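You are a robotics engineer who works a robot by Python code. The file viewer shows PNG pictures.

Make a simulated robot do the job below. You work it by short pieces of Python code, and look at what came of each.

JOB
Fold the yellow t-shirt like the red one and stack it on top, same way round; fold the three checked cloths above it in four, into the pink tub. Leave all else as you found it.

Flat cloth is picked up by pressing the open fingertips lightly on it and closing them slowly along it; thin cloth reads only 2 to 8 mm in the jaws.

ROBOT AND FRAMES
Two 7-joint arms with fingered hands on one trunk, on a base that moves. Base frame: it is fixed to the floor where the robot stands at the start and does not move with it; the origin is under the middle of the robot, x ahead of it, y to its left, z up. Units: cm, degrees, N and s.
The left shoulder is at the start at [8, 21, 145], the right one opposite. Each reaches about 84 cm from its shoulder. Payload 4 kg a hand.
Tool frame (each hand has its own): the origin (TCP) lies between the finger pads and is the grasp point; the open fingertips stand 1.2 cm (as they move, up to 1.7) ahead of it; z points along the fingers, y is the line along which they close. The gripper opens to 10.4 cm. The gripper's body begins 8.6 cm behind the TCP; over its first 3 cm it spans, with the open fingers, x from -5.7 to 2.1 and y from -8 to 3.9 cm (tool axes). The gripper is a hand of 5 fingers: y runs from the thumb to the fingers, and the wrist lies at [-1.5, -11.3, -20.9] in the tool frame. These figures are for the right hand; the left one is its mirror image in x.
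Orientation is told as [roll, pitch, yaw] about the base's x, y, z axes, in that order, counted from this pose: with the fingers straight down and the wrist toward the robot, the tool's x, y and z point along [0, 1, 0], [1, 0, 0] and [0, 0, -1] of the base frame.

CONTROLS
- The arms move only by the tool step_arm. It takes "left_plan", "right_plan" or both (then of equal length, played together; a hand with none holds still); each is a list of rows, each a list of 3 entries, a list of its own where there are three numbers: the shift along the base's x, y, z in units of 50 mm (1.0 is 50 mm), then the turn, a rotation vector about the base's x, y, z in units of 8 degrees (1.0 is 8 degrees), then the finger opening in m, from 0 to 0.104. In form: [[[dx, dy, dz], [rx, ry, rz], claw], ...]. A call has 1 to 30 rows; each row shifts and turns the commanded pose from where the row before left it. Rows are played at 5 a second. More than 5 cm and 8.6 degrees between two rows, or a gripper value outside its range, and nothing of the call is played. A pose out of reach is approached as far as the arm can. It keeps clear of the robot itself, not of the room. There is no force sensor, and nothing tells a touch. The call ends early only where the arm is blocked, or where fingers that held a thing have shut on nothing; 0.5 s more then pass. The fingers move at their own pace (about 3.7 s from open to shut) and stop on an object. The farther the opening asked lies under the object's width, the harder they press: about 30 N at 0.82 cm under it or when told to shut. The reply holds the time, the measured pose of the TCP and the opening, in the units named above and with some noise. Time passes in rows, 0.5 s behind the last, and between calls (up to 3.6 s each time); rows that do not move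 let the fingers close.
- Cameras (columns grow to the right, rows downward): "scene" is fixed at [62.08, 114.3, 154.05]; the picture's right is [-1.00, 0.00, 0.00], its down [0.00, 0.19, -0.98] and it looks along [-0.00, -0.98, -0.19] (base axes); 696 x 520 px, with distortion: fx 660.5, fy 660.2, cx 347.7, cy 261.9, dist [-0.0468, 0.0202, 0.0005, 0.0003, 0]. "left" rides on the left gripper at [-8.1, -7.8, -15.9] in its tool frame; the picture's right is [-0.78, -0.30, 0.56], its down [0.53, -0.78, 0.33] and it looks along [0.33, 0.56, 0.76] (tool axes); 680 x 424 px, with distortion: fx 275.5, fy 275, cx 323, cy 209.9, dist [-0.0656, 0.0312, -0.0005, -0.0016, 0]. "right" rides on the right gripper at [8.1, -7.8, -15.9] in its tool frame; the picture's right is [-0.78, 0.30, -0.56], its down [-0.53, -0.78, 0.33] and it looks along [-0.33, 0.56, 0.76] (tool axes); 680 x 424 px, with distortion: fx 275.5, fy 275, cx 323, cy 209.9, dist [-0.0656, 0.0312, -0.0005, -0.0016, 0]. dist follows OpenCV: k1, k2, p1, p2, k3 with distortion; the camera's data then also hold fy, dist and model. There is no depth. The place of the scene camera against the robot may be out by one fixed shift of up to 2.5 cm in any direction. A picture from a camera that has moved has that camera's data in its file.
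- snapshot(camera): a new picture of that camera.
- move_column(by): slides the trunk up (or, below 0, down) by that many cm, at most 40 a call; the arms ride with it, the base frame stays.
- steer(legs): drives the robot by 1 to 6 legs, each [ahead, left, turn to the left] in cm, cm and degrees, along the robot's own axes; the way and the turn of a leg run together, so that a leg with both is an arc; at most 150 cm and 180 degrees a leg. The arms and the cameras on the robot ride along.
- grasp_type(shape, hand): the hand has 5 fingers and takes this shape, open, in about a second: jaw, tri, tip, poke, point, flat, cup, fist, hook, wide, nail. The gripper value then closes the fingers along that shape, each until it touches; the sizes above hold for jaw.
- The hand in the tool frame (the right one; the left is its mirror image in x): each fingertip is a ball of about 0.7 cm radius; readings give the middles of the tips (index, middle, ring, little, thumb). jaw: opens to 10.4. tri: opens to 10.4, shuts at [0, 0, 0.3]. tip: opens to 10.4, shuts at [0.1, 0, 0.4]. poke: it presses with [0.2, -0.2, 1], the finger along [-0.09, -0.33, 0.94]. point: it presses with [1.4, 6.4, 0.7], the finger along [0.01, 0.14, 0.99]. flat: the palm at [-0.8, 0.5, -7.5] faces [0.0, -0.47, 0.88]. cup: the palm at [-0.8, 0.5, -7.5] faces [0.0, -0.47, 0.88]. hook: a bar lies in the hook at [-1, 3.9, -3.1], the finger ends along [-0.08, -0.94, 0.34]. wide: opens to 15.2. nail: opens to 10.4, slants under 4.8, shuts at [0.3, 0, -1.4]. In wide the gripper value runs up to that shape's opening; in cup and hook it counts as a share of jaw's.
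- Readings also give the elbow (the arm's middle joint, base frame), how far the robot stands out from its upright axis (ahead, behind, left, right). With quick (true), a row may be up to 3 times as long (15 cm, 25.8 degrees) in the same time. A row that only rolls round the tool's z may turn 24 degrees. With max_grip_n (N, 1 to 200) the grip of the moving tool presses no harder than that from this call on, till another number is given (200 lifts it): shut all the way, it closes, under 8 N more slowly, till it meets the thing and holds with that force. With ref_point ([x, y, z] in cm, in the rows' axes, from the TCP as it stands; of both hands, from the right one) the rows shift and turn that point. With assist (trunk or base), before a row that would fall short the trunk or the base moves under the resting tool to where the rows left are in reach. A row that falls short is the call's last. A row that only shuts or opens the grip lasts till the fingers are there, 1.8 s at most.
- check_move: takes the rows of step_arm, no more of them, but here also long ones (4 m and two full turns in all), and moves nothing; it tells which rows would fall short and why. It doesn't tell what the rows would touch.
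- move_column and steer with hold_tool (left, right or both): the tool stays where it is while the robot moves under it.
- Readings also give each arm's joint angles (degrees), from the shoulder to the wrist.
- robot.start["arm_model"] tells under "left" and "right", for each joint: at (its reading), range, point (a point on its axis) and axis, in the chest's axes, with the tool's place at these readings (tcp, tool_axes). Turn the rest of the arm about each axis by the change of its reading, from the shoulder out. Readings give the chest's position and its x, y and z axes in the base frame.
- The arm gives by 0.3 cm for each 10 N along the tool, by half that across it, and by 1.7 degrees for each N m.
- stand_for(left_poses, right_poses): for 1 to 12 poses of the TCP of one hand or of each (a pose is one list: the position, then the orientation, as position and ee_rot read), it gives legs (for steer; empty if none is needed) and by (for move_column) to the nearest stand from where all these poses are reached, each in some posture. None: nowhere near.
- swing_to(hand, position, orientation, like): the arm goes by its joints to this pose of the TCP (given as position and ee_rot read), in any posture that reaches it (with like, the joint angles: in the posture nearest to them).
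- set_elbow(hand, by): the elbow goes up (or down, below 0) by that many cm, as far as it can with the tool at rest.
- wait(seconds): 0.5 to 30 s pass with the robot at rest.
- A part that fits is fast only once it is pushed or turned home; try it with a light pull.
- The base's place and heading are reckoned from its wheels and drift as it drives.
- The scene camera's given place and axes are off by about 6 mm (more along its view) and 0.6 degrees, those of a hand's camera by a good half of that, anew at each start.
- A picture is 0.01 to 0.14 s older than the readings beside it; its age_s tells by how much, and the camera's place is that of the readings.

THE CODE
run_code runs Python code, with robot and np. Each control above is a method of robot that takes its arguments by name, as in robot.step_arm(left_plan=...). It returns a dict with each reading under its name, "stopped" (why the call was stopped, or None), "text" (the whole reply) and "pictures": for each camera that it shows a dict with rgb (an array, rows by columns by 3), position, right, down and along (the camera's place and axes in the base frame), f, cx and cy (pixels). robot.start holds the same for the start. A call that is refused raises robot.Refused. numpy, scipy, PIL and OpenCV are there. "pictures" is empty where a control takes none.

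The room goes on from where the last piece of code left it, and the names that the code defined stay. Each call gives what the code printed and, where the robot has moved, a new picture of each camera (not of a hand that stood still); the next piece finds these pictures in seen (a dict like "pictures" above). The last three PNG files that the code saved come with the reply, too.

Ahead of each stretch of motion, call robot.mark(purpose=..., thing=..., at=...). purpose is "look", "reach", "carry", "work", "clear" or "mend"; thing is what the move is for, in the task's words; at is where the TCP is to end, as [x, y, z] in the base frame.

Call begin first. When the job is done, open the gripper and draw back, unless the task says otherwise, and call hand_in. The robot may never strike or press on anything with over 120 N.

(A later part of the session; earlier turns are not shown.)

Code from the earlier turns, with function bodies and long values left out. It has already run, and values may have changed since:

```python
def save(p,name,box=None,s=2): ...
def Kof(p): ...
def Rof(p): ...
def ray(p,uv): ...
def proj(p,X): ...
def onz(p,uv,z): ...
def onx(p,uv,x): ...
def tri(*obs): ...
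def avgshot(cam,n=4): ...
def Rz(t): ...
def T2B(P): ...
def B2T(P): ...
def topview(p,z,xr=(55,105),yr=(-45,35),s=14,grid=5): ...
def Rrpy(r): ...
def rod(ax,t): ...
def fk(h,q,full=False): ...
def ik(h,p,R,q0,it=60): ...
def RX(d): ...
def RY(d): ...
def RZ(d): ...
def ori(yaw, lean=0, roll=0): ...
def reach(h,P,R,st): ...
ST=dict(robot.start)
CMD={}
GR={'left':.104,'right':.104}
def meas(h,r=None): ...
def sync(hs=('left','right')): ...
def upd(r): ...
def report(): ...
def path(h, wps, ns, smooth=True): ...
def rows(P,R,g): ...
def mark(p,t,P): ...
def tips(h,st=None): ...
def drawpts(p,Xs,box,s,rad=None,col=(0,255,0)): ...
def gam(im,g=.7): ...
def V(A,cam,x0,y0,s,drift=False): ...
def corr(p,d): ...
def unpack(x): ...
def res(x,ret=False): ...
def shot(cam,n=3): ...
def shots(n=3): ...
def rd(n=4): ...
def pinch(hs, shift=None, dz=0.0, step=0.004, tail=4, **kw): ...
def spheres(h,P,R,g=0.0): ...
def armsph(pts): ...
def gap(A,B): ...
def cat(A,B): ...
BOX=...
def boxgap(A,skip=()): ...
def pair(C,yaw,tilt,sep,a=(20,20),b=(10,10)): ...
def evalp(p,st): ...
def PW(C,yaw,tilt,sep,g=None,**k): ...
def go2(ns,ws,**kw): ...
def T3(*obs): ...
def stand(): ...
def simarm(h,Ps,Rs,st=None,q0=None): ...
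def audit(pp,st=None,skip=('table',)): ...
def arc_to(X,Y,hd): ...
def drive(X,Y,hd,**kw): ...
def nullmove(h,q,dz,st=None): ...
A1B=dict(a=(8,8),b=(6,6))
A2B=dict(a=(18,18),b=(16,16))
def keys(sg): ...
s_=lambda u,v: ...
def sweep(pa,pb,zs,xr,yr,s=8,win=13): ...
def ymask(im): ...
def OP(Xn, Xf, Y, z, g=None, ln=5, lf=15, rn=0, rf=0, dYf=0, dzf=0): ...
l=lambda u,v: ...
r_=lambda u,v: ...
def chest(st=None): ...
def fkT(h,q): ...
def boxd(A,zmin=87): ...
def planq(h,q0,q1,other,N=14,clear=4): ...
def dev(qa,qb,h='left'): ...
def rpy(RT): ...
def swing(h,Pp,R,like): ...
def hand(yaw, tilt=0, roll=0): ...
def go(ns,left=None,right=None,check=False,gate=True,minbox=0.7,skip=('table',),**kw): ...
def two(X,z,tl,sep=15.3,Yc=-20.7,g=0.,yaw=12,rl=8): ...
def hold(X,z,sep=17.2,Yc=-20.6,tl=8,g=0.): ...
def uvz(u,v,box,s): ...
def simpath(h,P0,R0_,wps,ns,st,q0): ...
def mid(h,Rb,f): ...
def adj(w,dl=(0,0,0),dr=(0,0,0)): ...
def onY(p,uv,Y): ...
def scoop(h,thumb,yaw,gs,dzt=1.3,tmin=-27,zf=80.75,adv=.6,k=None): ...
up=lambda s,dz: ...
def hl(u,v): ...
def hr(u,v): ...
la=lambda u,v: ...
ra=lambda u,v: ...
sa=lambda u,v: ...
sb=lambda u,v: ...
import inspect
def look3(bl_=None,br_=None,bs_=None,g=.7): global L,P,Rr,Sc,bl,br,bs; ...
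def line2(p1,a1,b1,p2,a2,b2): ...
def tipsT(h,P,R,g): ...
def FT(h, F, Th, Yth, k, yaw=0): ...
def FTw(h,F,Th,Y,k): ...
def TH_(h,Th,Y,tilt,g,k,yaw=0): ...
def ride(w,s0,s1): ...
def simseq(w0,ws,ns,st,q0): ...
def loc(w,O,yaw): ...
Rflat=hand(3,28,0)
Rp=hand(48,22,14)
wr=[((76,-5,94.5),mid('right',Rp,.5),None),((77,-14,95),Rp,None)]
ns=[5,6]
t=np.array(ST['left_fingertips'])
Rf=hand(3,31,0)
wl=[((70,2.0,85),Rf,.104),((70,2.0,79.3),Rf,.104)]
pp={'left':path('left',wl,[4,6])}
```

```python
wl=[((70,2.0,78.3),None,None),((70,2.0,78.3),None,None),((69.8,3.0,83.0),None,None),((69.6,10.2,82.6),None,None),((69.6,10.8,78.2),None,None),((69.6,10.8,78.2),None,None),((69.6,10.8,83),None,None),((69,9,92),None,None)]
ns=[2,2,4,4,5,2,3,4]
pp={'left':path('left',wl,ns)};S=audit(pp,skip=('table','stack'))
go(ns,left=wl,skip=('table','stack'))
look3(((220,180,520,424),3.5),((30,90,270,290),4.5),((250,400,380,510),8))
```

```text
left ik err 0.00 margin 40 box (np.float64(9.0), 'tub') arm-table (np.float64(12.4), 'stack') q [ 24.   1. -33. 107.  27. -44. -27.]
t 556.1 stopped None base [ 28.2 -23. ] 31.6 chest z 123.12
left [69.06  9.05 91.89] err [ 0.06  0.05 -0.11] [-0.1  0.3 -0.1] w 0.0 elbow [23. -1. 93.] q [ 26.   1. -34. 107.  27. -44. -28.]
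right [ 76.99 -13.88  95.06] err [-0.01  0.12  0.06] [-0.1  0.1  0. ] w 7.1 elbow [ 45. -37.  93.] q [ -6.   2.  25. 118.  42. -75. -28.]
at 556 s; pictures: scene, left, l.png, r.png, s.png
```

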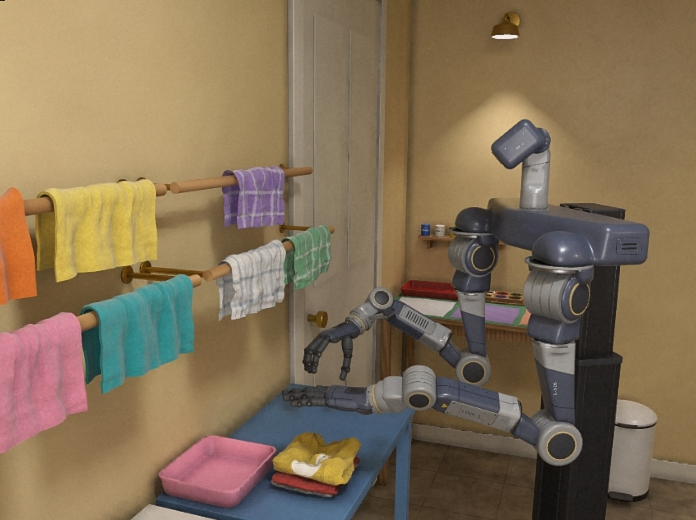

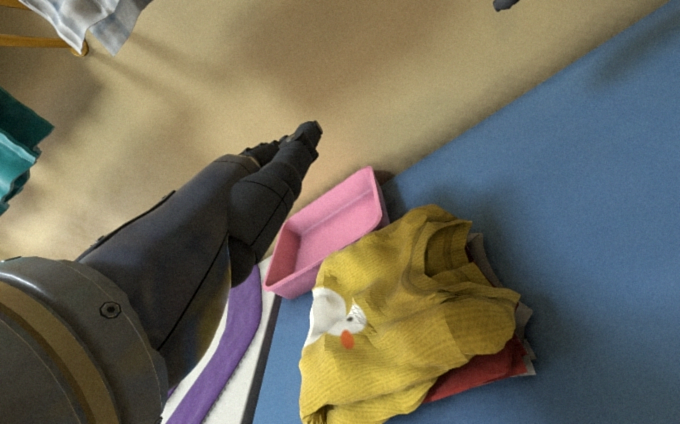

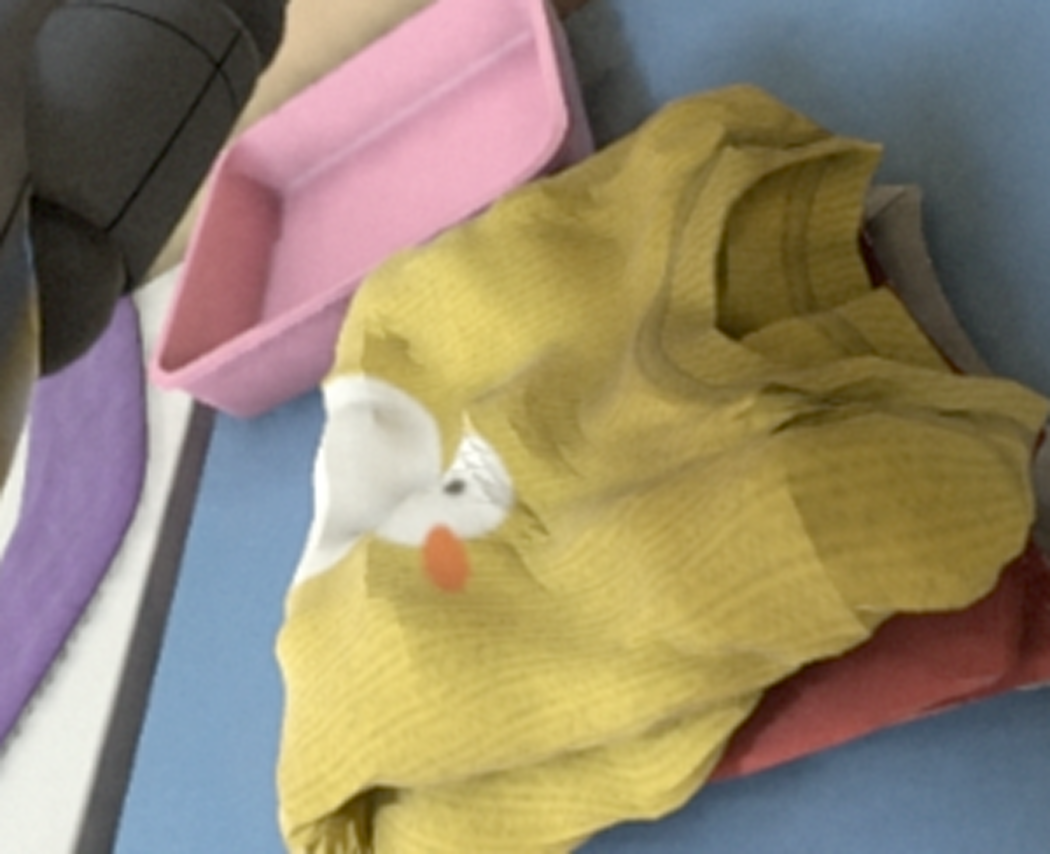

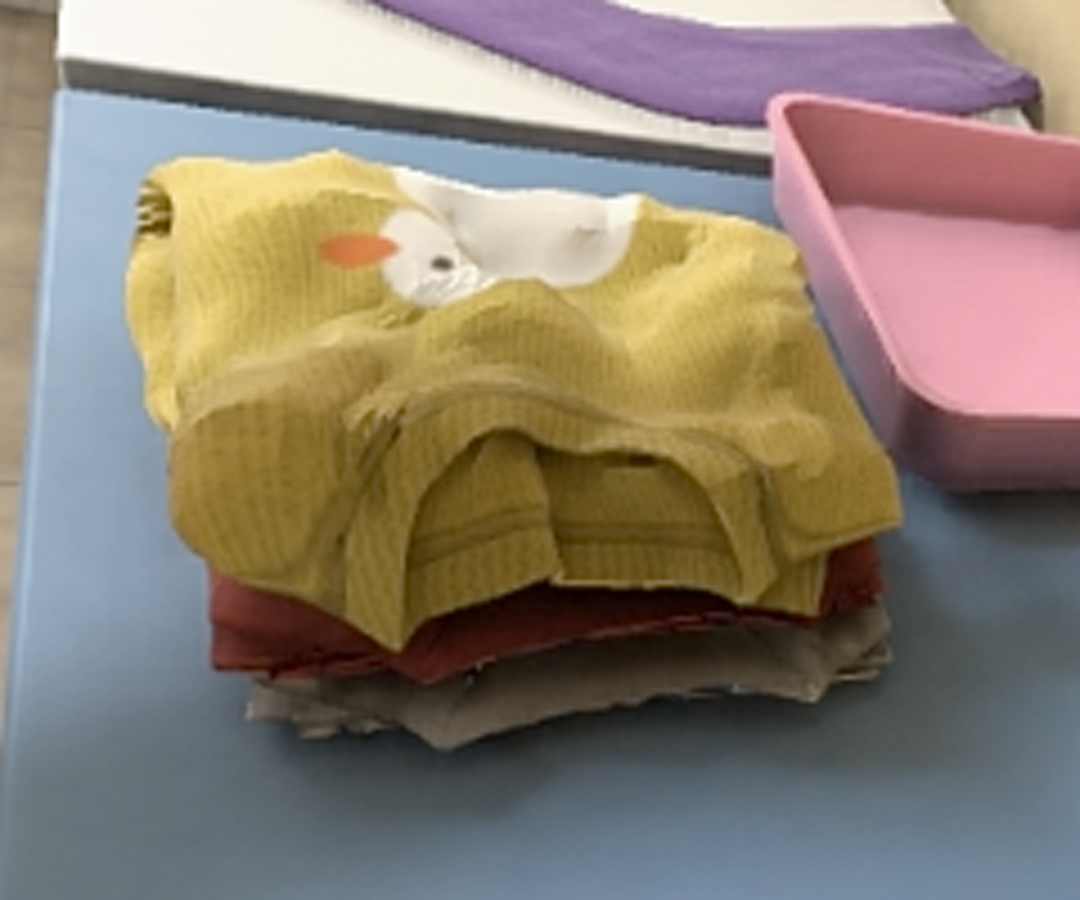

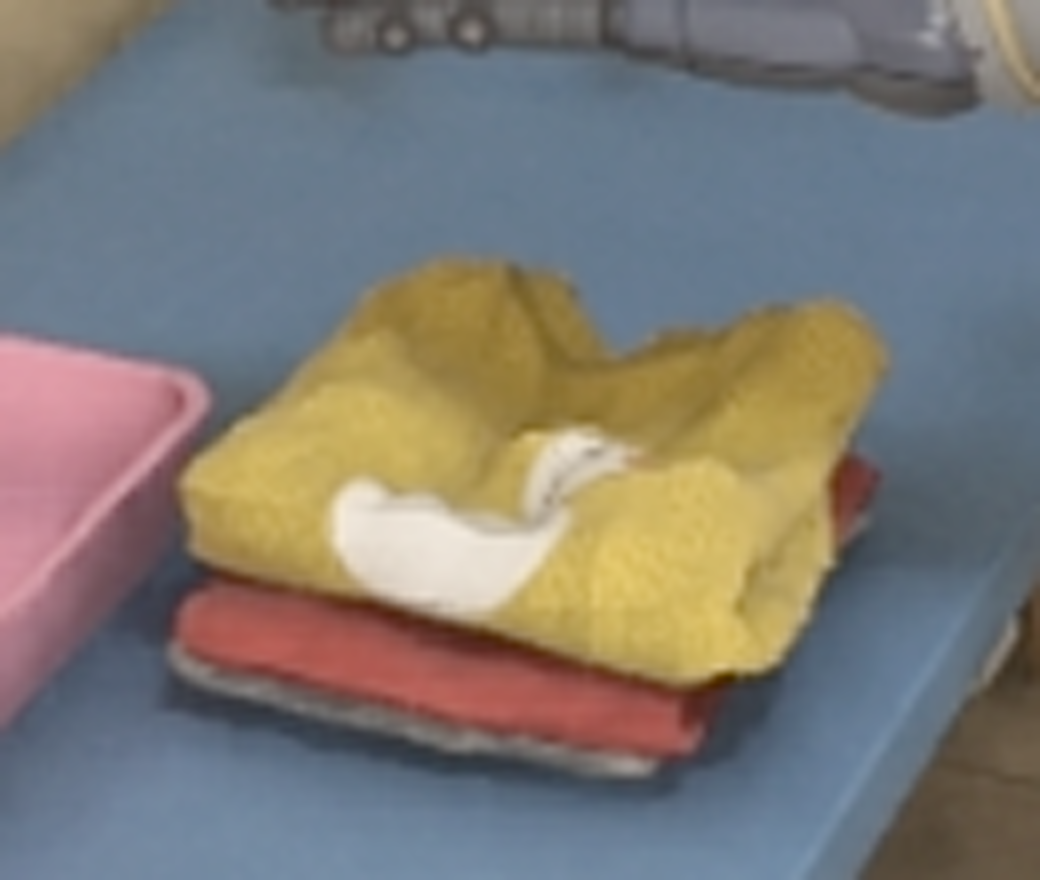

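```python
BOX['stack']=((62.3,-.8,80),(78.4,17.4,87.8))
tests={'purple25':pair((91.5,-4,144.6),0,25,18,**A1B),'purple40':pair((91.5,-4,144.6),0,40,18,**A1B),'purple40up':pair((80,-4,150),0,45,20,**A1B)}
for st in [(33,-7,z,0) for z in (128,136,144)]+[(29,-7,z,0) for z in (128,136,144)]:
    print(st,{k:evalp(p,st)[:2] for k,p in tests.items()})
tests={'white':pair((85.5,10,129),0,25,18,**A1B),'green':pair((85.5,-19,129),0,25,18,**A1B),'white out':pair((76,6,133),0,45,20,**A1B),'green out':pair((76,-18,133),0,45,20,**A1B),
 'lay-45':pair((75,-16,81.5),-45,25,21,**A1B),'lay-45hi':pair((83,-24,95),-45,30,21,**A1B),'pin+45':pair((79,-20,81),45,0,9,**A2B),
 'lay+45':pair((75,-24,81.5),45,25,21,**A1B),'lay+45hi':pair((83,-16,95),45,30,21,**A1B),'pin-45':pair((79,-20,81),-45,0,9,**A2B),
 'tubhi':pair((92,17.7,95),0,30,9,**A2B),'tublo':pair((85,17.7,82),0,25,9,**A2B)}
for st in [(33,-7,128,0),(30,-7,128,0),(30,-12,128,0),(33,-10,123,0),(30,-10,133,0)]:
    print(st,{k:evalp(p,st)[:2] for k,p in tests.items()})
print({k:evalp(p,(31,-9,128,0))[2:] for k,p in tests.items()})
```

```text
(33, -7, 128, 0) {'purple25': (15, 16), 'purple40': (22, 20), 'purple40up': (15, 11)}
(33, -7, 136, 0) {'purple25': (23, 22), 'purple40': (30, 27), 'purple40up': (21, 16)}
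(33, -7, 144, 0) {'purple25': (32, 29), 'purple40': (36, 35), 'purple40up': (16, 19)}
(29, -7, 128, 0) {'purple25': (16, 15), 'purple40': (23, 21), 'purple40up': (15, 15)}
(29, -7, 136, 0) {'purple25': (24, 23), 'purple40': (30, 28), 'purple40up': (24, 20)}
(29, -7, 144, 0) {'purple25': (33, 30), 'purple40': (39, 36), 'purple40up': (23, 26)}
(33, -7, 128, 0) {'white': (38, 22), 'green': (23, 35), 'white out': (11, 8), 'green out': (10, 10), 'lay-45': (47, 36), 'lay-45hi': (60, 17), 'pin+45': (31, 48), 'lay+45': (8, 35), 'lay+45hi': (8, 52), 'pin-45': (48, 17), 'tubhi': (30, 58), 'tublo': (16, 48)}
(30, -7, 128, 0) {'white': (39, 24), 'green': (25, 36), 'white out': (15, 13), 'green out': (15, 14), 'lay-45': (59, 42), 'lay-45hi': (62, 21), 'pin+45': (34, 45), 'lay+45': (11, 45), 'lay+45hi': (11, 59), 'pin-45': (38, 25), 'tubhi': (38, 51), 'tublo': (28, 41)}
(30, -12, 128, 0) {'white': (41, 24), 'green': (26, 33), 'white out': (20, 11), 'green out': (19, 13), 'lay-45': (59, 42), 'lay-45hi': (66, 15), 'pin+45': (36, 47), 'lay+45': (11, 45), 'lay+45hi': (15, 63), 'pin-45': (44, 31), 'tubhi': (40, 38), 'tublo': (31, 26)}
(33, -10, 123, 0) {'white': (34, 18), 'green': (19, 27), 'white out': (20, 7), 'green out': (11, 16), 'lay-45': (46, 40), 'lay-45hi': (66, 24), 'pin+45': (24, 47), 'lay+45': (4, 31), 'lay+45hi': (7, 53), 'pin-45': (61, 24), 'tubhi': (31, 58), 'tublo': (50, 52)}
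(30, -10, 133, 0) {'white': (39, 28), 'green': (30, 36), 'white out': (13, 15), 'green out': (17, 8), 'lay-45': (53, 49), 'lay-45hi': (57, 22), 'pin+45': (43, 34), 'lay+45': (17, 42), 'lay+45hi': (16, 56), 'pin-45': (28, 27), 'tubhi': (43, 33), 'tublo': (39, 11)}
{'white': (np.float64(2.0), (np.float64(0.1), 'white')), 'green': (np.float64(2.0), (np.float64(0.1), 'green')), 'white out': (np.float64(4.0), (np.float64(7.7), 'white')), 'green out': (np.float64(4.0), (np.float64(7.9), 'green')), 'lay-45': (np.float64(5.0), (np.float64(-0.8), 'stack')), 'lay-45hi': (np.float64(5.0), (np.float64(3.9), 'wall')), 'pin+45': (np.float64(2.5), (np.float64(8.9), 'stack')), 'lay+45': (np.float64(5.0), (np.float64(11.2), 'stack')), 'lay+45hi': (np.float64(5.0), (np.float64(3.9), 'wall')), 'pin-45': (np.float64(2.5), (np.float64(6.2), 'stack')), 'tubhi': (np.float64(2.5), (np.float64(3.7), 'wall')), 'tublo': (np.float64(2.5), (np.float64(-1.7), 'stack'))}
at 556 s; pictures: none, as the robot has not moved
```

```python
mark('reach','purple checked cloth',(91.5,-4,145))
upd(robot.move_column(by=7));sync()
upd(robot.grasp_type(shape='jaw',hand='left'));sync();GR['left']=.104
drive(30,-9,0)
P=shots(3);PA=P
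for k in ['left','right']: save(gam(P[k]['rgb'],.8),k+'.png',None,1.5)
save(P['scene']['rgb'],'s.png',(190,150,350,330),6)
```

```text
t 561.4 stopped None base [30.2 -9.3] -0.4 chest z 130.09
left [81.83 -3.   98.83] err [0. 0. 0.] [0. 0. 0.] w 9.59 elbow [ 37.  12. 100.] q [ 25.   1. -33. 107.  28. -44. -28.]
right [ 76.53 -26.68 102.04] err [0. 0. 0.] [0. 0. 0.] w 7.1 elbow [ 37. -29. 100.] q [ -9.   2.  29. 118.  42. -75. -28.]
at 569 s; pictures: scene, right, left, left.png, right.png, s.png
```

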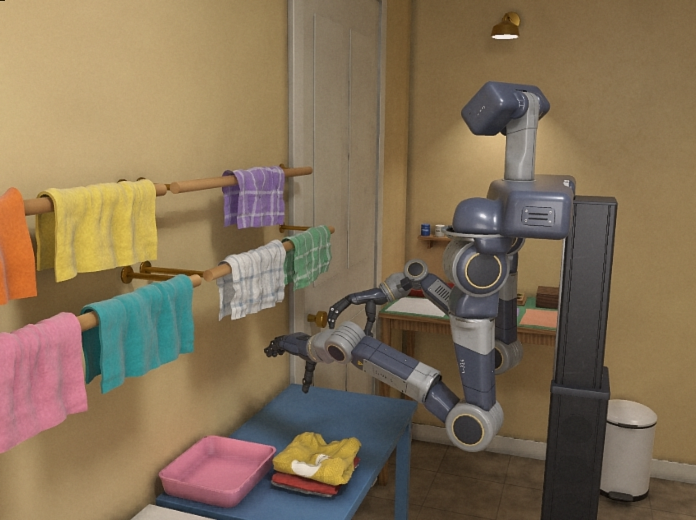

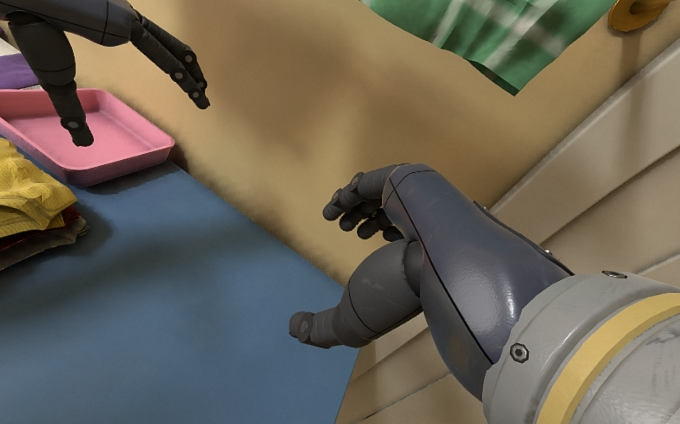

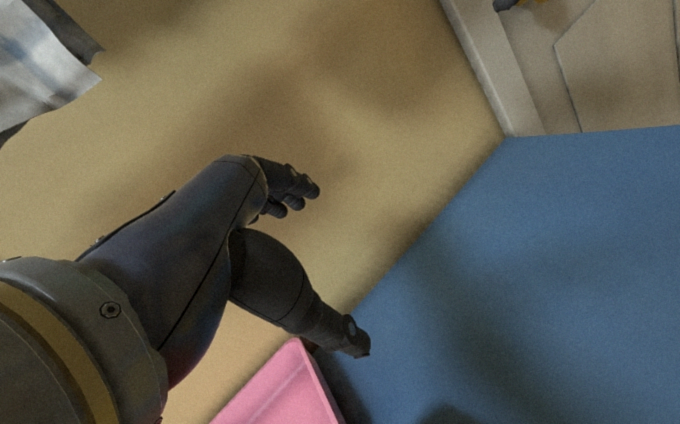

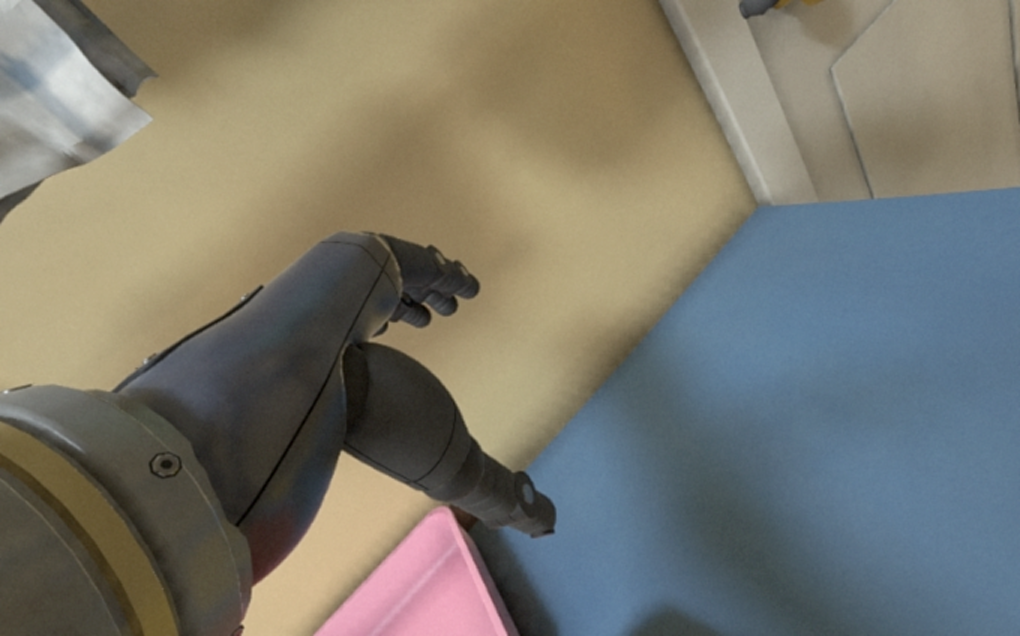

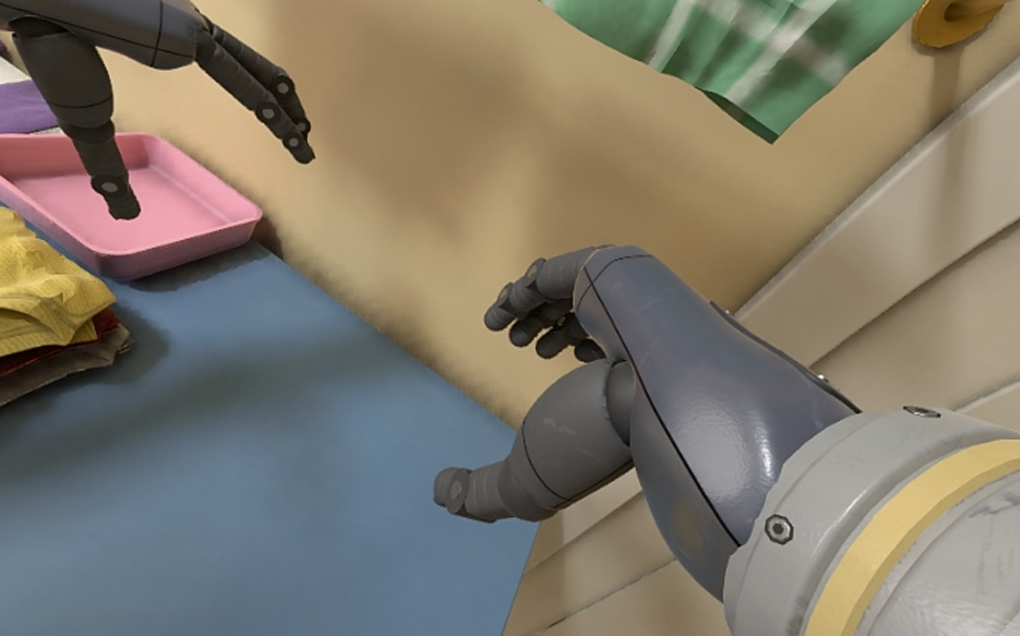

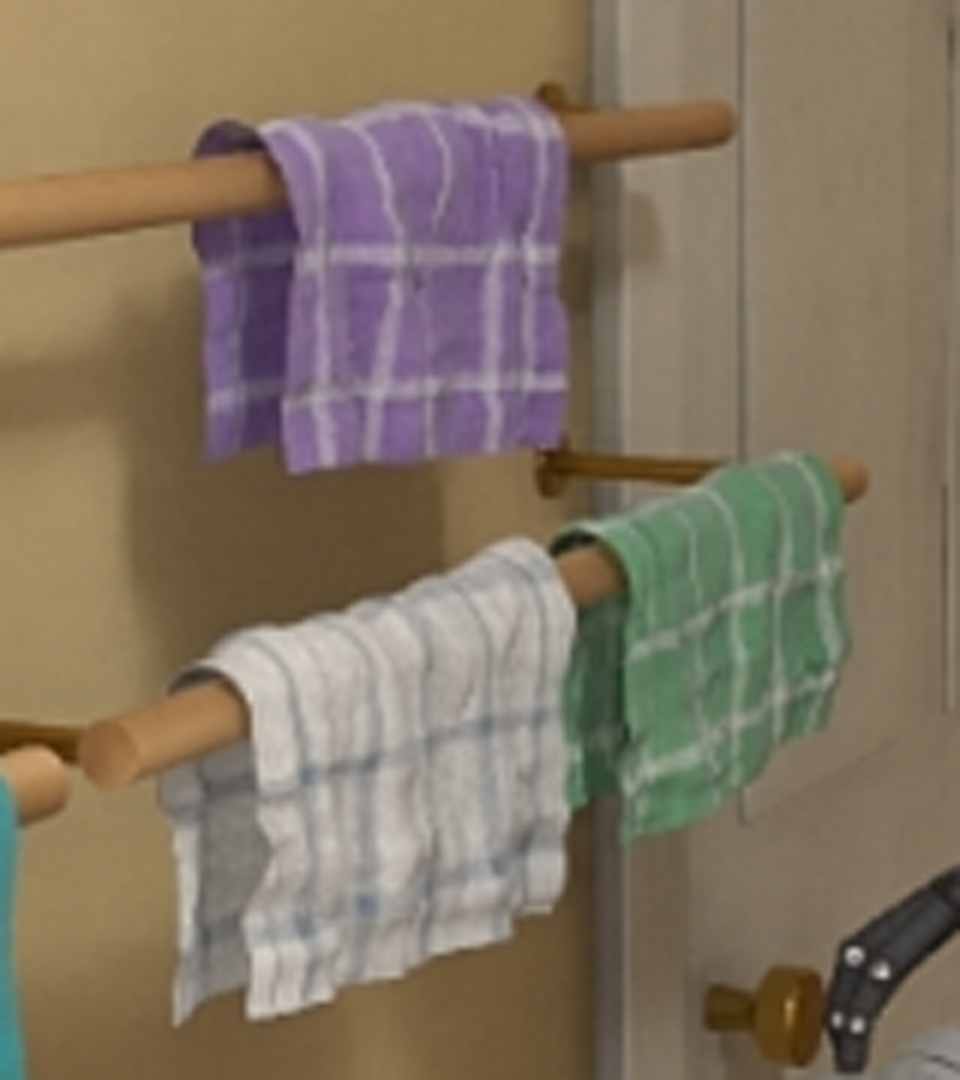

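```python
GR['left']=.096
w1=PW((75,-11,108),0,28,22,.075,**A1B);w2=PW((75.5,-6,124),0,30,20,.06,**A1B);w3=PW((77,-4,139),0,32,19,.05,**A1B);w4=PW((86,-4,149.5),0,28,18.5,.05,**A1B)
ns=[5,6,6,5]
pp={h:path(h,[w[h] for w in [w1,w2,w3,w4]],ns) for h in ('left','right')};S=audit(pp)
print([round(s[2]) for s in S['left']],[round(s[2]) for s in S['right']])
print(robot.check_move(**{h+'_plan':rows(*pp[h]) for h in pp})['text'][:300])
```

```text
left ik err 0.00 margin 3 box (np.float64(4.8), 'purple') arm-table (np.float64(13.0), 'stack') q [ 35. 111. -38.  81.  63. -91.  33.]
right ik err 0.00 margin 3 box (np.float64(4.8), 'purple') arm-table (np.float64(18.9), 'table') q [-51. 106.  32.  76. -54. -93. -21.]
arms gap 2.5
[40, 34, 28, 22, 18, 15, 12, 10, 9, 9, 9, 9, 5, 3, 3, 5, 8, 12, 15, 18, 19, 16, 13] [30, 26, 22, 19, 16, 14, 12, 11, 11, 12, 13, 10, 6, 4, 3, 3, 5, 7, 9, 13, 16, 19, 18]
every row is in reach
left fingertips at the last pose, as now bent (base frame): [[86.9, -27.5, 152.2], [87.8, -26.1, 152.0], [88.6, -24.6, 152.3], [88.3, -22.7, 153.8], [78.1, -21.9, 146.5]]
right fingertips at the last pose, as now bent (base frame): [[80.2, -42.0, 151.2], [80.0, -43.7, 151.2], [
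at 572 s; pictures: scene
```

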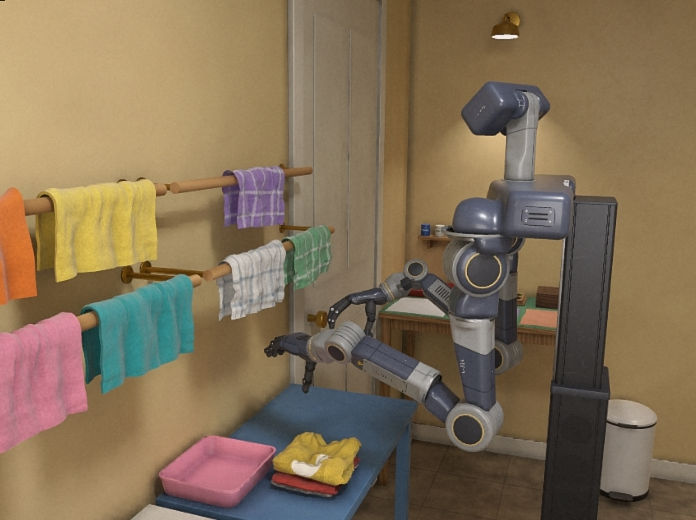

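```python
cur={h:(CMD[h][0],CMD[h][1],0.) for h in CMD};s0=stand();q0={h:np.array(ST[h+'_joint angles']) for h in CMD}
def elbow_out(h,P,R,st,like):
    bx,by,zc,hd=st;Rb=RZ(hd);o=np.array([bx,by,zc])+Rb@[.3,-.2,0]
    q,e,mg,pts=ik(h,Rb.T@(P-o),Rb.T@R,like,30);return q
qo={h:elbow_out(h,CMD[h][0],CMD[h][1],s0,[60,40,-90,105,0,-40,30]) for h in CMD};print(qo)
for nm,qq in (('now',q0),('out',qo)):
  for tl,X,k in [(12,76.5,A1B),(20,77,A1B),(12,76.5,dict(a=(0,0),b=(20,20))),(25,77.5,dict(a=(20,20),b=(20,20)))]:
    ws=[PW((X,-11,107),0,tl,22,.04,**k),PW((X,-9,122),0,tl,20,.04,**k),PW((X+1.5,-6,138),0,28,19,.04,**A1B),PW((86,-4,149.5),0,30,18.5,.05,**A1B),PW((91.5,-4,145),0,28,18.5,.05,**A1B)]
    o,g,q=simseq(cur,ws,[5,6,6,5,3],s0,qq)
    print(nm,tl,k,o,g,{h:q[h].round().tolist() for h in q})
```

```text
{'left': array([  67.66050555,   36.30060477, -102.60504038,  106.55388961,
         10.78203806,  -31.50364955,   26.9556209 ]), 'right': array([  86.91947123,   58.85381609, -108.0321392 ,  116.95562822,
         44.93928769,  -30.18149535,   26.13030233])}
now 12 {'a': (8, 8), 'b': (6, 6)} {'left': (0.6, 0, 0.2, 'purple'), 'right': (3.0, 0, 0.2, 'purple')} 2.5 {'left': [33.0, 104.0, -43.0, 79.0, 57.0, -83.0, 31.0], 'right': [-50.0, 102.0, 42.0, 74.0, -53.0, -82.0, -24.0]}
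now 20 {'a': (8, 8), 'b': (6, 6)} {'left': (0.0, 0, 0.2, 'purple'), 'right': (0.8, 0, 0.2, 'purple')} 2.5 {'left': [32.0, 103.0, -42.0, 79.0, 56.0, -84.0, 30.0], 'right': [-47.0, 100.0, 38.0, 74.0, -50.0, -85.0, -22.0]}
now 12 {'a': (0, 0), 'b': (20, 20)} {'left': (0.0, 5, 0.2, 'purple'), 'right': (5.4, 0, 0.2, 'purple')} 2.5 {'left': [33.0, 104.0, -43.0, 79.0, 58.0, -83.0, 31.0], 'right': [12.0, 104.0, -44.0, 74.0, 43.0, -89.0, 37.0]}
now 25 {'a': (20, 20), 'b': (20, 20)} {'left': (0.0, 10, 0.2, 'purple'), 'right': (3.6, 0, 0.2, 'purple')} 2.5 {'left': [32.0, 103.0, -42.0, 79.0, 56.0, -84.0, 30.0], 'right': [0.0, 95.0, -27.0, 74.0, 23.0, -97.0, 24.0]}
out 12 {'a': (8, 8), 'b': (6, 6)} {'left': (0.0, 12, 0.2, 'purple'), 'right': (0.0, 9, 0.2, 'purple')} 2.5 {'left': [33.0, 104.0, -44.0, 79.0, 58.0, -82.0, 31.0], 'right': [15.0, 106.0, -48.0, 74.0, 47.0, -86.0, 39.0]}
out 20 {'a': (8, 8), 'b': (6, 6)} {'left': (0.0, 13, 0.2, 'purple'), 'right': (0.0, 9, 0.2, 'purple')} 2.5 {'left': [33.0, 104.0, -44.0, 79.0, 58.0, -83.0, 31.0], 'right': [15.0, 106.0, -48.0, 74.0, 47.0, -86.0, 39.0]}
out 12 {'a': (0, 0), 'b': (20, 20)} {'left': (0.0, 12, 0.2, 'purple'), 'right': (0.0, 8, 0.2, 'purple')} 2.5 {'left': [33.0, 105.0, -44.0, 79.0, 58.0, -82.0, 31.0], 'right': [15.0, 106.0, -48.0, 74.0, 47.0, -86.0, 39.0]}
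out 25 {'a': (20, 20), 'b': (20, 20)} {'left': (0.0, 12, 0.2, 'purple'), 'right': (0.0, 9, 0.2, 'purple')} 2.5 {'left': [33.0, 105.0, -44.0, 79.0, 59.0, -82.0, 31.0], 'right': [15.0, 106.0, -48.0, 74.0, 47.0, -86.0, 39.0]}
at 572 s; pictures: none, as the robot has not moved
```

```python
upd(robot.set_elbow(hand='right',by=8));report()
```

```text
t 576.2 stopped None base [30.2 -9.2] -0.4 chest z 130.07
left [81.82 -2.96 98.82] err [-0.02  0.05 -0.01] [0. 0. 0.] w 9.59 elbow [ 37.  12. 100.] q [ 25.   1. -33. 107.  28. -44. -28.]
right [ 76.53 -26.64 102.05] err [-0.    0.04  0.01] [ 0.  -0.1  0. ] w 7.1 elbow [ 48. -12. 108.] q [-56.  41. 101. 118.  20. -96. -62.]
at 577 s; pictures: scene
```

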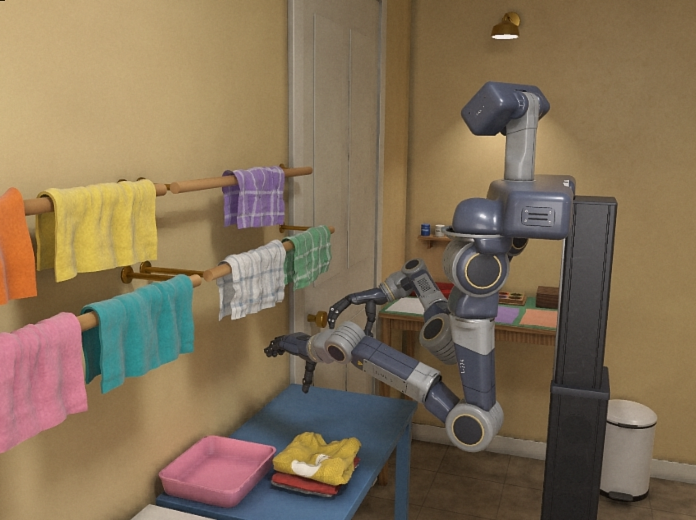

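```python
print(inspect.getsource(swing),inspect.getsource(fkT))
qn=np.array(ST['right_joint angles']);s0=stand()
Lsp=simarm('left',[CMD['left'][0]],[CMD['left'][1]])[0][3]
for C,tl in [((76.5,-11,107),20),((77,-9,122),20),((77,-5,139),30)]:
    w=PW(C,0,tl,20,**A1B)['right']
    qt=elbow_out('right',w[0],w[1],s0,[50,80,-70,115,50,-70,30]);print(C,qt.round())
    for f in np.linspace(0,1,7):
        a=fkT('right',qn+(qt-qn)*f);A=cat(spheres('right',a[0],a[1],7),armsph(a[2]));print('  ',a[0].round(),boxgap(A,()),round(gap(A,Lsp),1))
```

```text
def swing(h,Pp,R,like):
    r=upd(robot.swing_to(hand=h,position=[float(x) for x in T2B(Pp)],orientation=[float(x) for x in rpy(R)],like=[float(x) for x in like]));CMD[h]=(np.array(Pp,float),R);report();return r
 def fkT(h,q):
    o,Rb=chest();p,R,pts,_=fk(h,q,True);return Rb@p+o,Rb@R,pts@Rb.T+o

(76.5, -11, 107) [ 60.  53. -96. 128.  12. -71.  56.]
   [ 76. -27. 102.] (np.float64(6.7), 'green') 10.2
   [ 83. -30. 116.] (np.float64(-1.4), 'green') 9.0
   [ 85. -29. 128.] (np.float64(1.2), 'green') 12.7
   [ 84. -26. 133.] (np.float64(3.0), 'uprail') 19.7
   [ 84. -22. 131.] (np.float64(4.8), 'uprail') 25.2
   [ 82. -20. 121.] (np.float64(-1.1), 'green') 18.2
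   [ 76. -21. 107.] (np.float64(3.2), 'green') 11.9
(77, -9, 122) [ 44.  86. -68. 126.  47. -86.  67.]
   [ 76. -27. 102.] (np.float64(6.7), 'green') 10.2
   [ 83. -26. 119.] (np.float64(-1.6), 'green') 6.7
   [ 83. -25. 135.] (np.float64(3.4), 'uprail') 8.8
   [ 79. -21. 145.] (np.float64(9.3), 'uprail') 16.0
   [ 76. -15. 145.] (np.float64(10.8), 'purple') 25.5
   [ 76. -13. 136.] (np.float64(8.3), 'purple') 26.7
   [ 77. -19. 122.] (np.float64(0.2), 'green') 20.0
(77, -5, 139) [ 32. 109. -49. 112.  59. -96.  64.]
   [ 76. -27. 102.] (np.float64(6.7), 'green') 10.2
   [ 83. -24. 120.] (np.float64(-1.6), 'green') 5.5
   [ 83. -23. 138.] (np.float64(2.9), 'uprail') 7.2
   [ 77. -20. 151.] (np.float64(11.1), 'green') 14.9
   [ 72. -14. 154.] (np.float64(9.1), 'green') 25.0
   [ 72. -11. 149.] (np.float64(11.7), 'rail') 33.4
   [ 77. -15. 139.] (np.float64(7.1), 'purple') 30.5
at 577 s; pictures: none, as the robot has not moved
```

```python
qb=np.array([-9,2,29,118,42,-75,-28.])
for C,tl,like in [((75,-11,103),20,[60,40,-80,120,30,-60,30]),((75,-11,103),20,[45,25,-55,120,30,-70,20]),((74,-11,101),15,[55,35,-70,120,30,-65,30])]:
    w=PW(C,0,tl,20,**A1B)['right']
    qt=elbow_out('right',w[0],w[1],s0,like);print(C,qt.round())
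    for f in np.linspace(0,1,6):
        a=fkT('right',qb+(qt-qb)*f);A=cat(spheres('right',a[0],a[1],7),armsph(a[2]));print('  ',a[0].round(),boxgap(A,()),round(gap(A,Lsp),1))
```

```text
(75, -11, 103) [  77.   30. -105.  127.    1.  -65.   37.]
   [ 76. -27. 103.] (np.float64(6.2), 'green') 20.5
   [ 79. -24. 107.] (np.float64(1.7), 'green') 18.3
   [ 80. -22. 110.] (np.float64(-1.0), 'green') 16.9
   [ 80. -21. 110.] (np.float64(-0.7), 'green') 15.1
   [ 79. -21. 108.] (np.float64(1.3), 'green') 12.4
   [ 75. -21. 103.] (np.float64(6.9), 'green') 9.9
(75, -11, 103) [ 57. -10. -64. 127.  -1. -66.  -6.]
   [ 76. -27. 103.] (np.float64(6.2), 'green') 20.5
   [ 76. -27. 101.] (np.float64(7.9), 'green') 18.2
   [ 75. -26. 100.] (np.float64(9.1), 'green') 15.9
   [ 74. -25. 100.] (np.float64(9.5), 'green') 13.5
   [ 74. -23. 101.] (np.float64(8.7), 'green') 11.5
   [ 75. -21. 103.] (np.float64(6.9), 'green') 9.9
(74, -11, 101) [  80.   25. -106.  126.    4.  -68.   31.]
   [ 76. -27. 103.] (np.float64(6.2), 'green') 20.5
   [ 78. -24. 106.] (np.float64(2.7), 'green') 18.2
   [ 79. -22. 108.] (np.float64(0.5), 'green') 16.6
   [ 79. -21. 108.] (np.float64(0.5), 'green') 14.6
   [ 78. -21. 106.] (np.float64(3.3), 'green') 11.9
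   [ 74. -21. 101.] (np.float64(8.8), 'green') 9.5
at 577 s; pictures: none, as the robot has not moved
```

```python
upd(robot.set_elbow(hand='right',by=-8.5));report()
qb=np.array(ST['right_joint angles'])
w=PW((73,-11,99),0,15,20,**A1B)['right']
qt=elbow_out('right',w[0],w[1],stand(),[60,38,-80,120,30,-65,30]);print(qt.round())
cl=[]
for f in np.linspace(0,1,8):
    a=fkT('right',qb+(qt-qb)*f);A=cat(spheres('right',a[0],a[1],7),armsph(a[2]));cl.append(boxgap(A,())[0]);print('  ',a[0].round(),boxgap(A,()),round(gap(A,Lsp),1))
if min(cl)>1.5: swing('right',w[0],w[1],qt)
```

```text
t 580.2 stopped None base [30.2 -9.2] -0.4 chest z 130.1
left [81.78 -3.04 98.87] err [-0.05 -0.04  0.04] [ 0.1 -0.   0.1] w 9.59 elbow [ 37.  12. 100.] q [ 25.   1. -33. 107.  28. -44. -28.]
right [ 76.49 -26.76 102.06] err [-0.05 -0.08  0.02] [0. 0. 0.] w 7.1 elbow [ 39. -25. 100.] q [-59.  10.  84. 118.  38. -81. -35.]
[  80.   35. -115.  125.    1.  -63.   45.]
   [ 76. -27. 102.] (np.float64(6.7), 'green') 20.4
   [ 79. -24. 107.] (np.float64(1.3), 'green') 18.9
   [ 81. -22. 112.] (np.float64(-1.6), 'green') 18.8
   [ 83. -20. 116.] (np.float64(-1.6), 'green') 18.8
   [ 83. -19. 116.] (np.float64(-1.6), 'green') 17.5
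   [ 82. -19. 113.] (np.float64(-1.6), 'green') 14.5
   [ 79. -20. 107.] (np.float64(1.6), 'green') 10.8
   [ 73. -21.  99.] (np.float64(11.0), 'green') 9.1
at 581 s; pictures: scene
```

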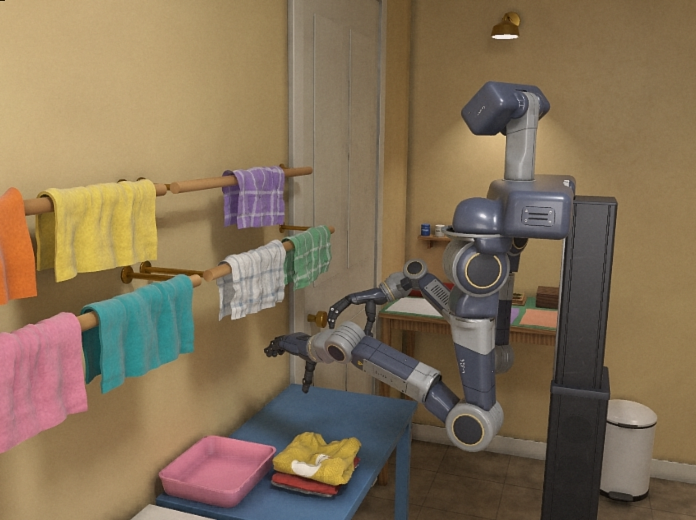

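```python
def ikT(h,P,R,like,st=None,it=10):
    bx,by,zc,hd=st or stand();Rb=RZ(hd);o=np.array([bx,by,zc])+Rb@[.3,-.2,0];q=like
    for i in range(4): q,e,mg,pts=ik(h,Rb.T@(P-o),Rb.T@R,q,it)
    return q,e,pts@Rb.T+o
w=PW((73,-11,98),0,15,20,**A1B)['right']
cands=[]
for like in [[60,15,-70,120,10,-65,15],[70,20,-90,120,10,-65,25],[75,26,-100,122,5,-65,35]]:
    qt,e,pts=ikT('right',w[0],w[1],like);cl=[]
    for f in np.linspace(0,1,9):
        a=fkT('right',qb+(qt-qb)*f);A=cat(spheres('right',a[0],a[1],7),armsph(a[2]));cl.append(round(float(boxgap(A,())[0]),1))
    print(qt.round(),round(e,2),pts[3].round(),cl);cands.append(qt)
```

```text
[ 62. -25. -59. 124.   0. -61. -23.] 0.0 [ 30. -19. 103.] [6.7, 7.2, 9.0, 11.7, 14.4, 15.8, 15.4, 15.9, 11.9]
[  96.   23. -122.  124.   -0.  -61.   30.] 0.0 [ 35. -43. 103.] [6.7, 2.8, -0.7, -1.6, -1.6, -1.6, 0.5, 5.6, 11.9]
[  89.   28. -119.  124.   -1.  -61.   37.] 0.0 [ 37. -45. 104.] [6.7, 2.5, -1.2, -1.6, -1.6, -1.6, -1.0, 4.4, 11.9]
at 581 s; pictures: none, as the robot has not moved
```

```python
for Pt,tl in [((73,-22,87),15),((69,-22,88),10),((70,-24,85),10),((76,-22,85),15)]:
    R_=pair((0,0,0),0,tl,20,**A1B)['right'][1]
    for like in [[70,20,-90,105,10,-45,25],[60,22,-80,105,10,-45,25]]:
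        qt,e,pts=ikT('right',np.array(Pt,float),R_,like);cl=[];zz=[]
        for f in np.linspace(0,1,9):
            a=fkT('right',qb+(qt-qb)*f);A=cat(spheres('right',a[0],a[1],7),armsph(a[2]));cl.append(round(float(boxgap(A,())[0]),1));zz.append(a[0])
        print(Pt,qt.round(),round(e,2),pts[3].round(),cl,np.max(zz,0).round())
```

```text
(73, -22, 87) [ 107.   27. -139.  107.  -10.  -38.   41.] 0.0 [ 32. -44. 104.] [6.7, 2.8, -0.5, -1.6, -1.6, -0.2, 4.6, 12.3, 8.6] [ 87. -22. 110.]
(73, -22, 87) [ 107.   27. -139.  107.  -10.  -38.   41.] 0.0 [ 32. -44. 104.] [6.7, 2.8, -0.5, -1.6, -1.6, -0.2, 4.6, 12.3, 8.6] [ 87. -22. 110.]
(69, -22, 88) [ 107.   33. -143.  114.   -8.  -46.   44.] 0.0 [ 32. -47. 106.] [6.7, 2.0, -1.6, -1.6, -1.6, -1.6, 3.4, 12.1, 10.1] [ 86. -22. 113.]
(69, -22, 88) [ 107.   33. -143.  114.   -8.  -46.   44.] 0.0 [ 32. -47. 106.] [6.7, 2.0, -1.6, -1.6, -1.6, -1.6, 3.4, 12.1, 10.1] [ 86. -22. 113.]
(70, -24, 85) [ 107.   34. -141.  108.   -6.  -38.   43.] 0.0 [ 32. -47. 106.] [6.7, 2.1, -1.6, -1.6, -1.6, -1.6, 3.8, 13.0, 7.1] [ 87. -24. 112.]
(70, -24, 85) [ 107.   34. -141.  108.   -6.  -38.   43.] 0.0 [ 32. -47. 106.] [6.7, 2.1, -1.6, -1.6, -1.6, -1.6, 3.8, 13.0, 7.1] [ 87. -24. 112.]
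(76, -22, 85) [ 104.   21. -131.   99.   -6.  -35.   33.] 0.0 [ 34. -42. 103.] [6.7, 3.8, 1.7, 0.5, 0.2, 2.5, 7.2, 10.5, 6.6] [ 87. -22. 106.]
(76, -22, 85) [ 104.   21. -131.   99.   -6.  -35.   32.] 0.0 [ 34. -42. 103.] [6.7, 3.8, 1.8, 0.5, 0.2, 2.5, 7.3, 10.6, 6.6] [ 87. -22. 106.]
at 581 s; pictures: none, as the robot has not moved
```

```python
drive(23,-9,0)
qb=np.array(ST['right_joint angles']);Lsp=simarm('left',[CMD['left'][0]],[CMD['left'][1]])[0][3]
w=PW((74,-12,106),0,22,20,**A1B)['right']
qt,e,pts=ikT('right',w[0],w[1],[50,40,-65,115,30,-65,25]);cl=[];zz=[]
for f in np.linspace(0,1,9):
    a=fkT('right',qb+(qt-qb)*f);A=cat(spheres('right',a[0],a[1],7),armsph(a[2]));cl.append(round(float(boxgap(A,())[0]),1));zz.append(round(float(gap(A,Lsp)),1))
print(qt.round(),e,pts[3].round(),cl,zz)
if min(cl)>2 and min(zz)>2 and qt[1]>15: swing('right',w[0],w[1],qt)
```

```text
t 584.4 stopped None base [22.8 -8.9] 0.3 chest z 130.1
left [74.41 -2.36 98.86] err [0. 0. 0.] [0. 0. 0.] w 9.59 elbow [ 29.  13. 100.] q [ 25.   1. -33. 107.  28. -44. -28.]
right [ 69.29 -26.13 102.07] err [0. 0. 0.] [0. 0. 0.] w 7.1 elbow [ 32. -24. 100.] q [-59.  10.  84. 118.  38. -81. -35.]
[ 57.  28. -76. 119.  10. -67.  25.] 2.846624039588551e-14 [ 37. -42. 103.] [11.7, 8.7, 5.4, 2.8, 1.7, 1.3, 1.3, 2.3, 6.1] [20.1, 19.0, 18.6, 18.6, 18.5, 17.9, 16.5, 14.5, 12.1]
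at 585 s; pictures: scene, right, left
```

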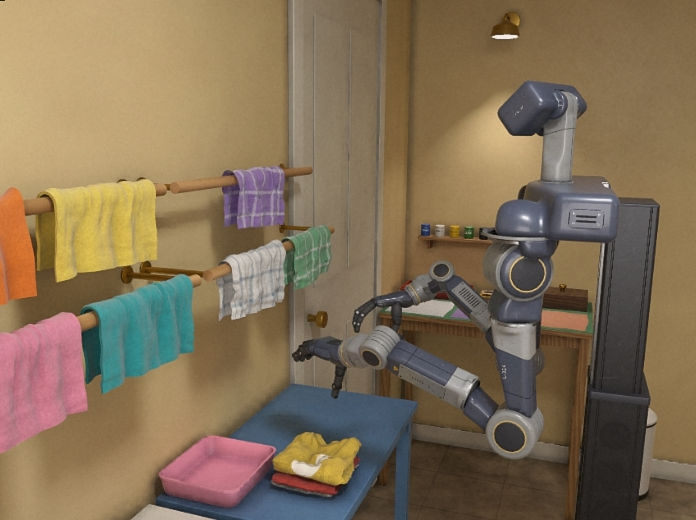

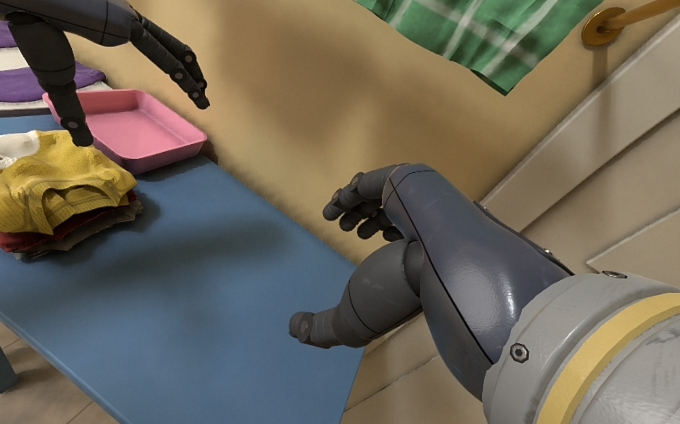

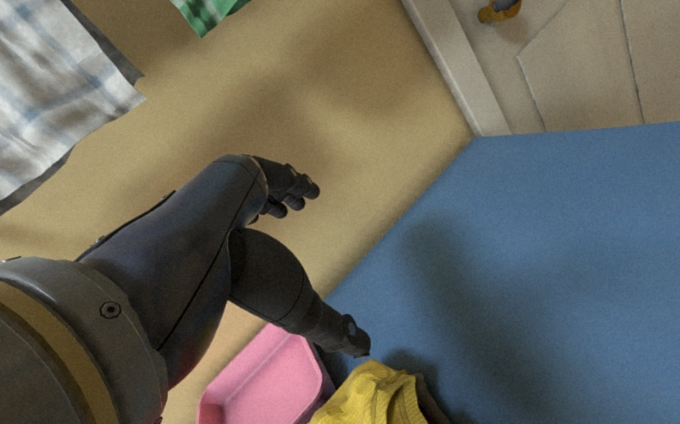

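```python
w=PW((71,-12,105),0,22,20,**A1B)['right']
qt,e,pts=ikT('right',w[0],w[1],[55,38,-70,120,25,-65,25]);cl=[];zz=[]
for f in np.linspace(0,1,9):
    a=fkT('right',qb+(qt-qb)*f);A=cat(spheres('right',a[0],a[1],7),armsph(a[2]));cl.append(round(float(boxgap(A,())[0]),1));zz.append(round(float(gap(A,Lsp)),1))
print(qt.round(),e,pts[3].round(),cl,zz)
if min(cl)>2 and min(zz)>2 and qt[1]>15: swing('right',w[0],w[1],qt)
```

```text
[ 70.  21. -87. 124.   6. -66.  22.] 1.8171705906344034e-14 [ 33. -41. 102.] [11.7, 8.8, 6.0, 3.8, 2.9, 2.9, 3.5, 5.4, 9.0] [20.1, 19.1, 18.7, 18.4, 17.9, 17.0, 15.4, 13.5, 11.5]
t 592.4 stopped None base [22.9 -8.9] 0.3 chest z 130.08
left [74.48 -2.4  98.86] err [ 0.08 -0.04  0.  ] [0. 0. 0.] w 9.59 elbow [ 29.  13. 100.] q [ 25.   1. -33. 107.  28. -44. -28.]
right [ 71.04 -22.   105.05] err [ 0.04 -0.    0.05] [ 0.1 -0.2  0.1] w 7.1 elbow [ 32. -40. 102.] q [ 71.  19. -87. 125.   6. -66.  19.]
at 593 s; pictures: scene, right
```

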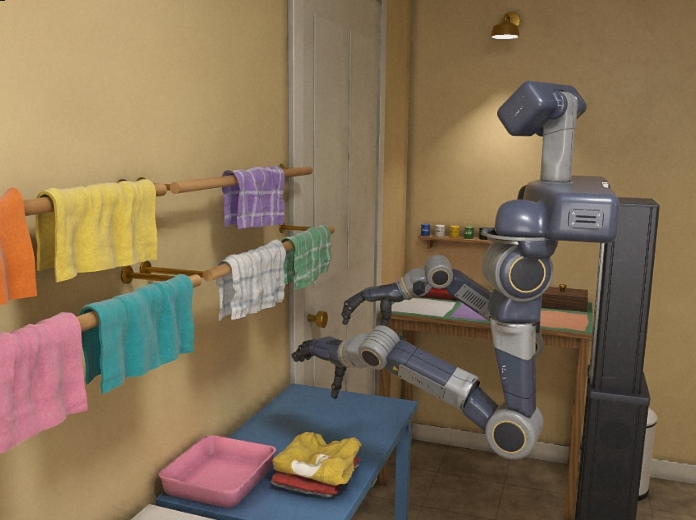

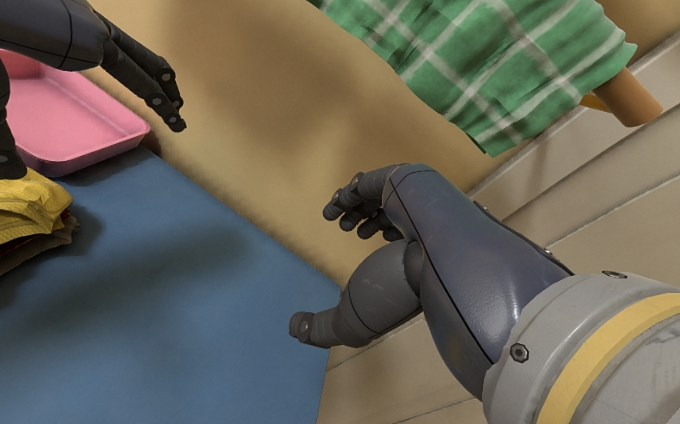

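```python
w1={'left':PW((74,-10,108),0,24,20,.075,**A1B)['left'],'right':PW((74,-10,111),0,24,20,.065,**A1B)['right']}
w2=PW((76,-7,122),0,26,20,.06,**A1B);w3=PW((77,-4,136),0,30,20,.05,**A1B);w4=PW((86,-4,149.5),0,28,18.5,.05,**A1B)
ns=[6,5,5,6]
pp={h:path(h,[w[h] for w in [w1,w2,w3,w4]],ns) for h in ('left','right')};S=audit(pp)
print([round(s[2]) for s in S['left']],[round(s[2]) for s in S['right']])
go2(ns[:2],[w1,w2]);PB=shots(3)
if ST['left_joint angles'][0]>0 and ST['right_joint angles'][0]>0:
    go2(ns[2:3],[w3]);P=PC=shots(3)
    for k in ['left','right']: save(gam(P[k]['rgb'],.8),k+'.png',None,1.5)
```

```text
left ik err 0.00 margin 12 box (np.float64(4.3), 'white') arm-table (np.float64(16.8), 'stack') q [ 18. 105. -30.  65.  43. -90.  19.]
right ik err 0.00 margin 14 box (np.float64(4.5), 'green') arm-table (np.float64(19.0), 'rail') q [ 10. 110. -43.  62.  44. -87.  31.]
arms gap 2.5
[41, 38, 36, 33, 31, 29, 28, 27, 26, 26, 24, 20, 17, 15, 13, 12, 12, 12, 14, 16, 19, 22, 19] [23, 23, 24, 24, 24, 25, 25, 25, 26, 27, 27, 24, 22, 20, 18, 18, 18, 18, 19, 21, 20, 17, 14]
t 598.9 stopped None base [22.9 -8.9] 0.3 chest z 130.14
left [ 76.08   2.96 121.97] err [ 0.08 -0.04 -0.03] [-0.2 -0.1 -0.1] w 6.03 elbow [ 50.  18. 108.] q [ 14.  46. -26. 119.  13. -95.  18.]
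right [ 76.07 -16.94 121.96] err [ 0.07  0.06 -0.04] [0.  0.2 0.1] w 5.95 elbow [ 53. -42. 114.] q [ 27.  59. -51. 118.  21. -92.  40.]
t 600.4 stopped None base [22.9 -8.9] 0.3 chest z 130.13
left [ 77.04   6.09 135.99] err [ 0.04  0.09 -0.01] [ 0.1  0.1 -0.1] w 5.02 elbow [ 58.  19. 119.] q [  13.   73.  -15.  108.   24. -108.   16.]
right [ 77.02 -13.94 135.92] err [ 0.02  0.06 -0.08] [-0.1  0.2  0.1] w 5.07 elbow [ 60. -38. 125.] q [  15.   84.  -39.  105.   29. -102.   41.]
at 600 s; pictures: scene, right, left, left.png, right.png
```

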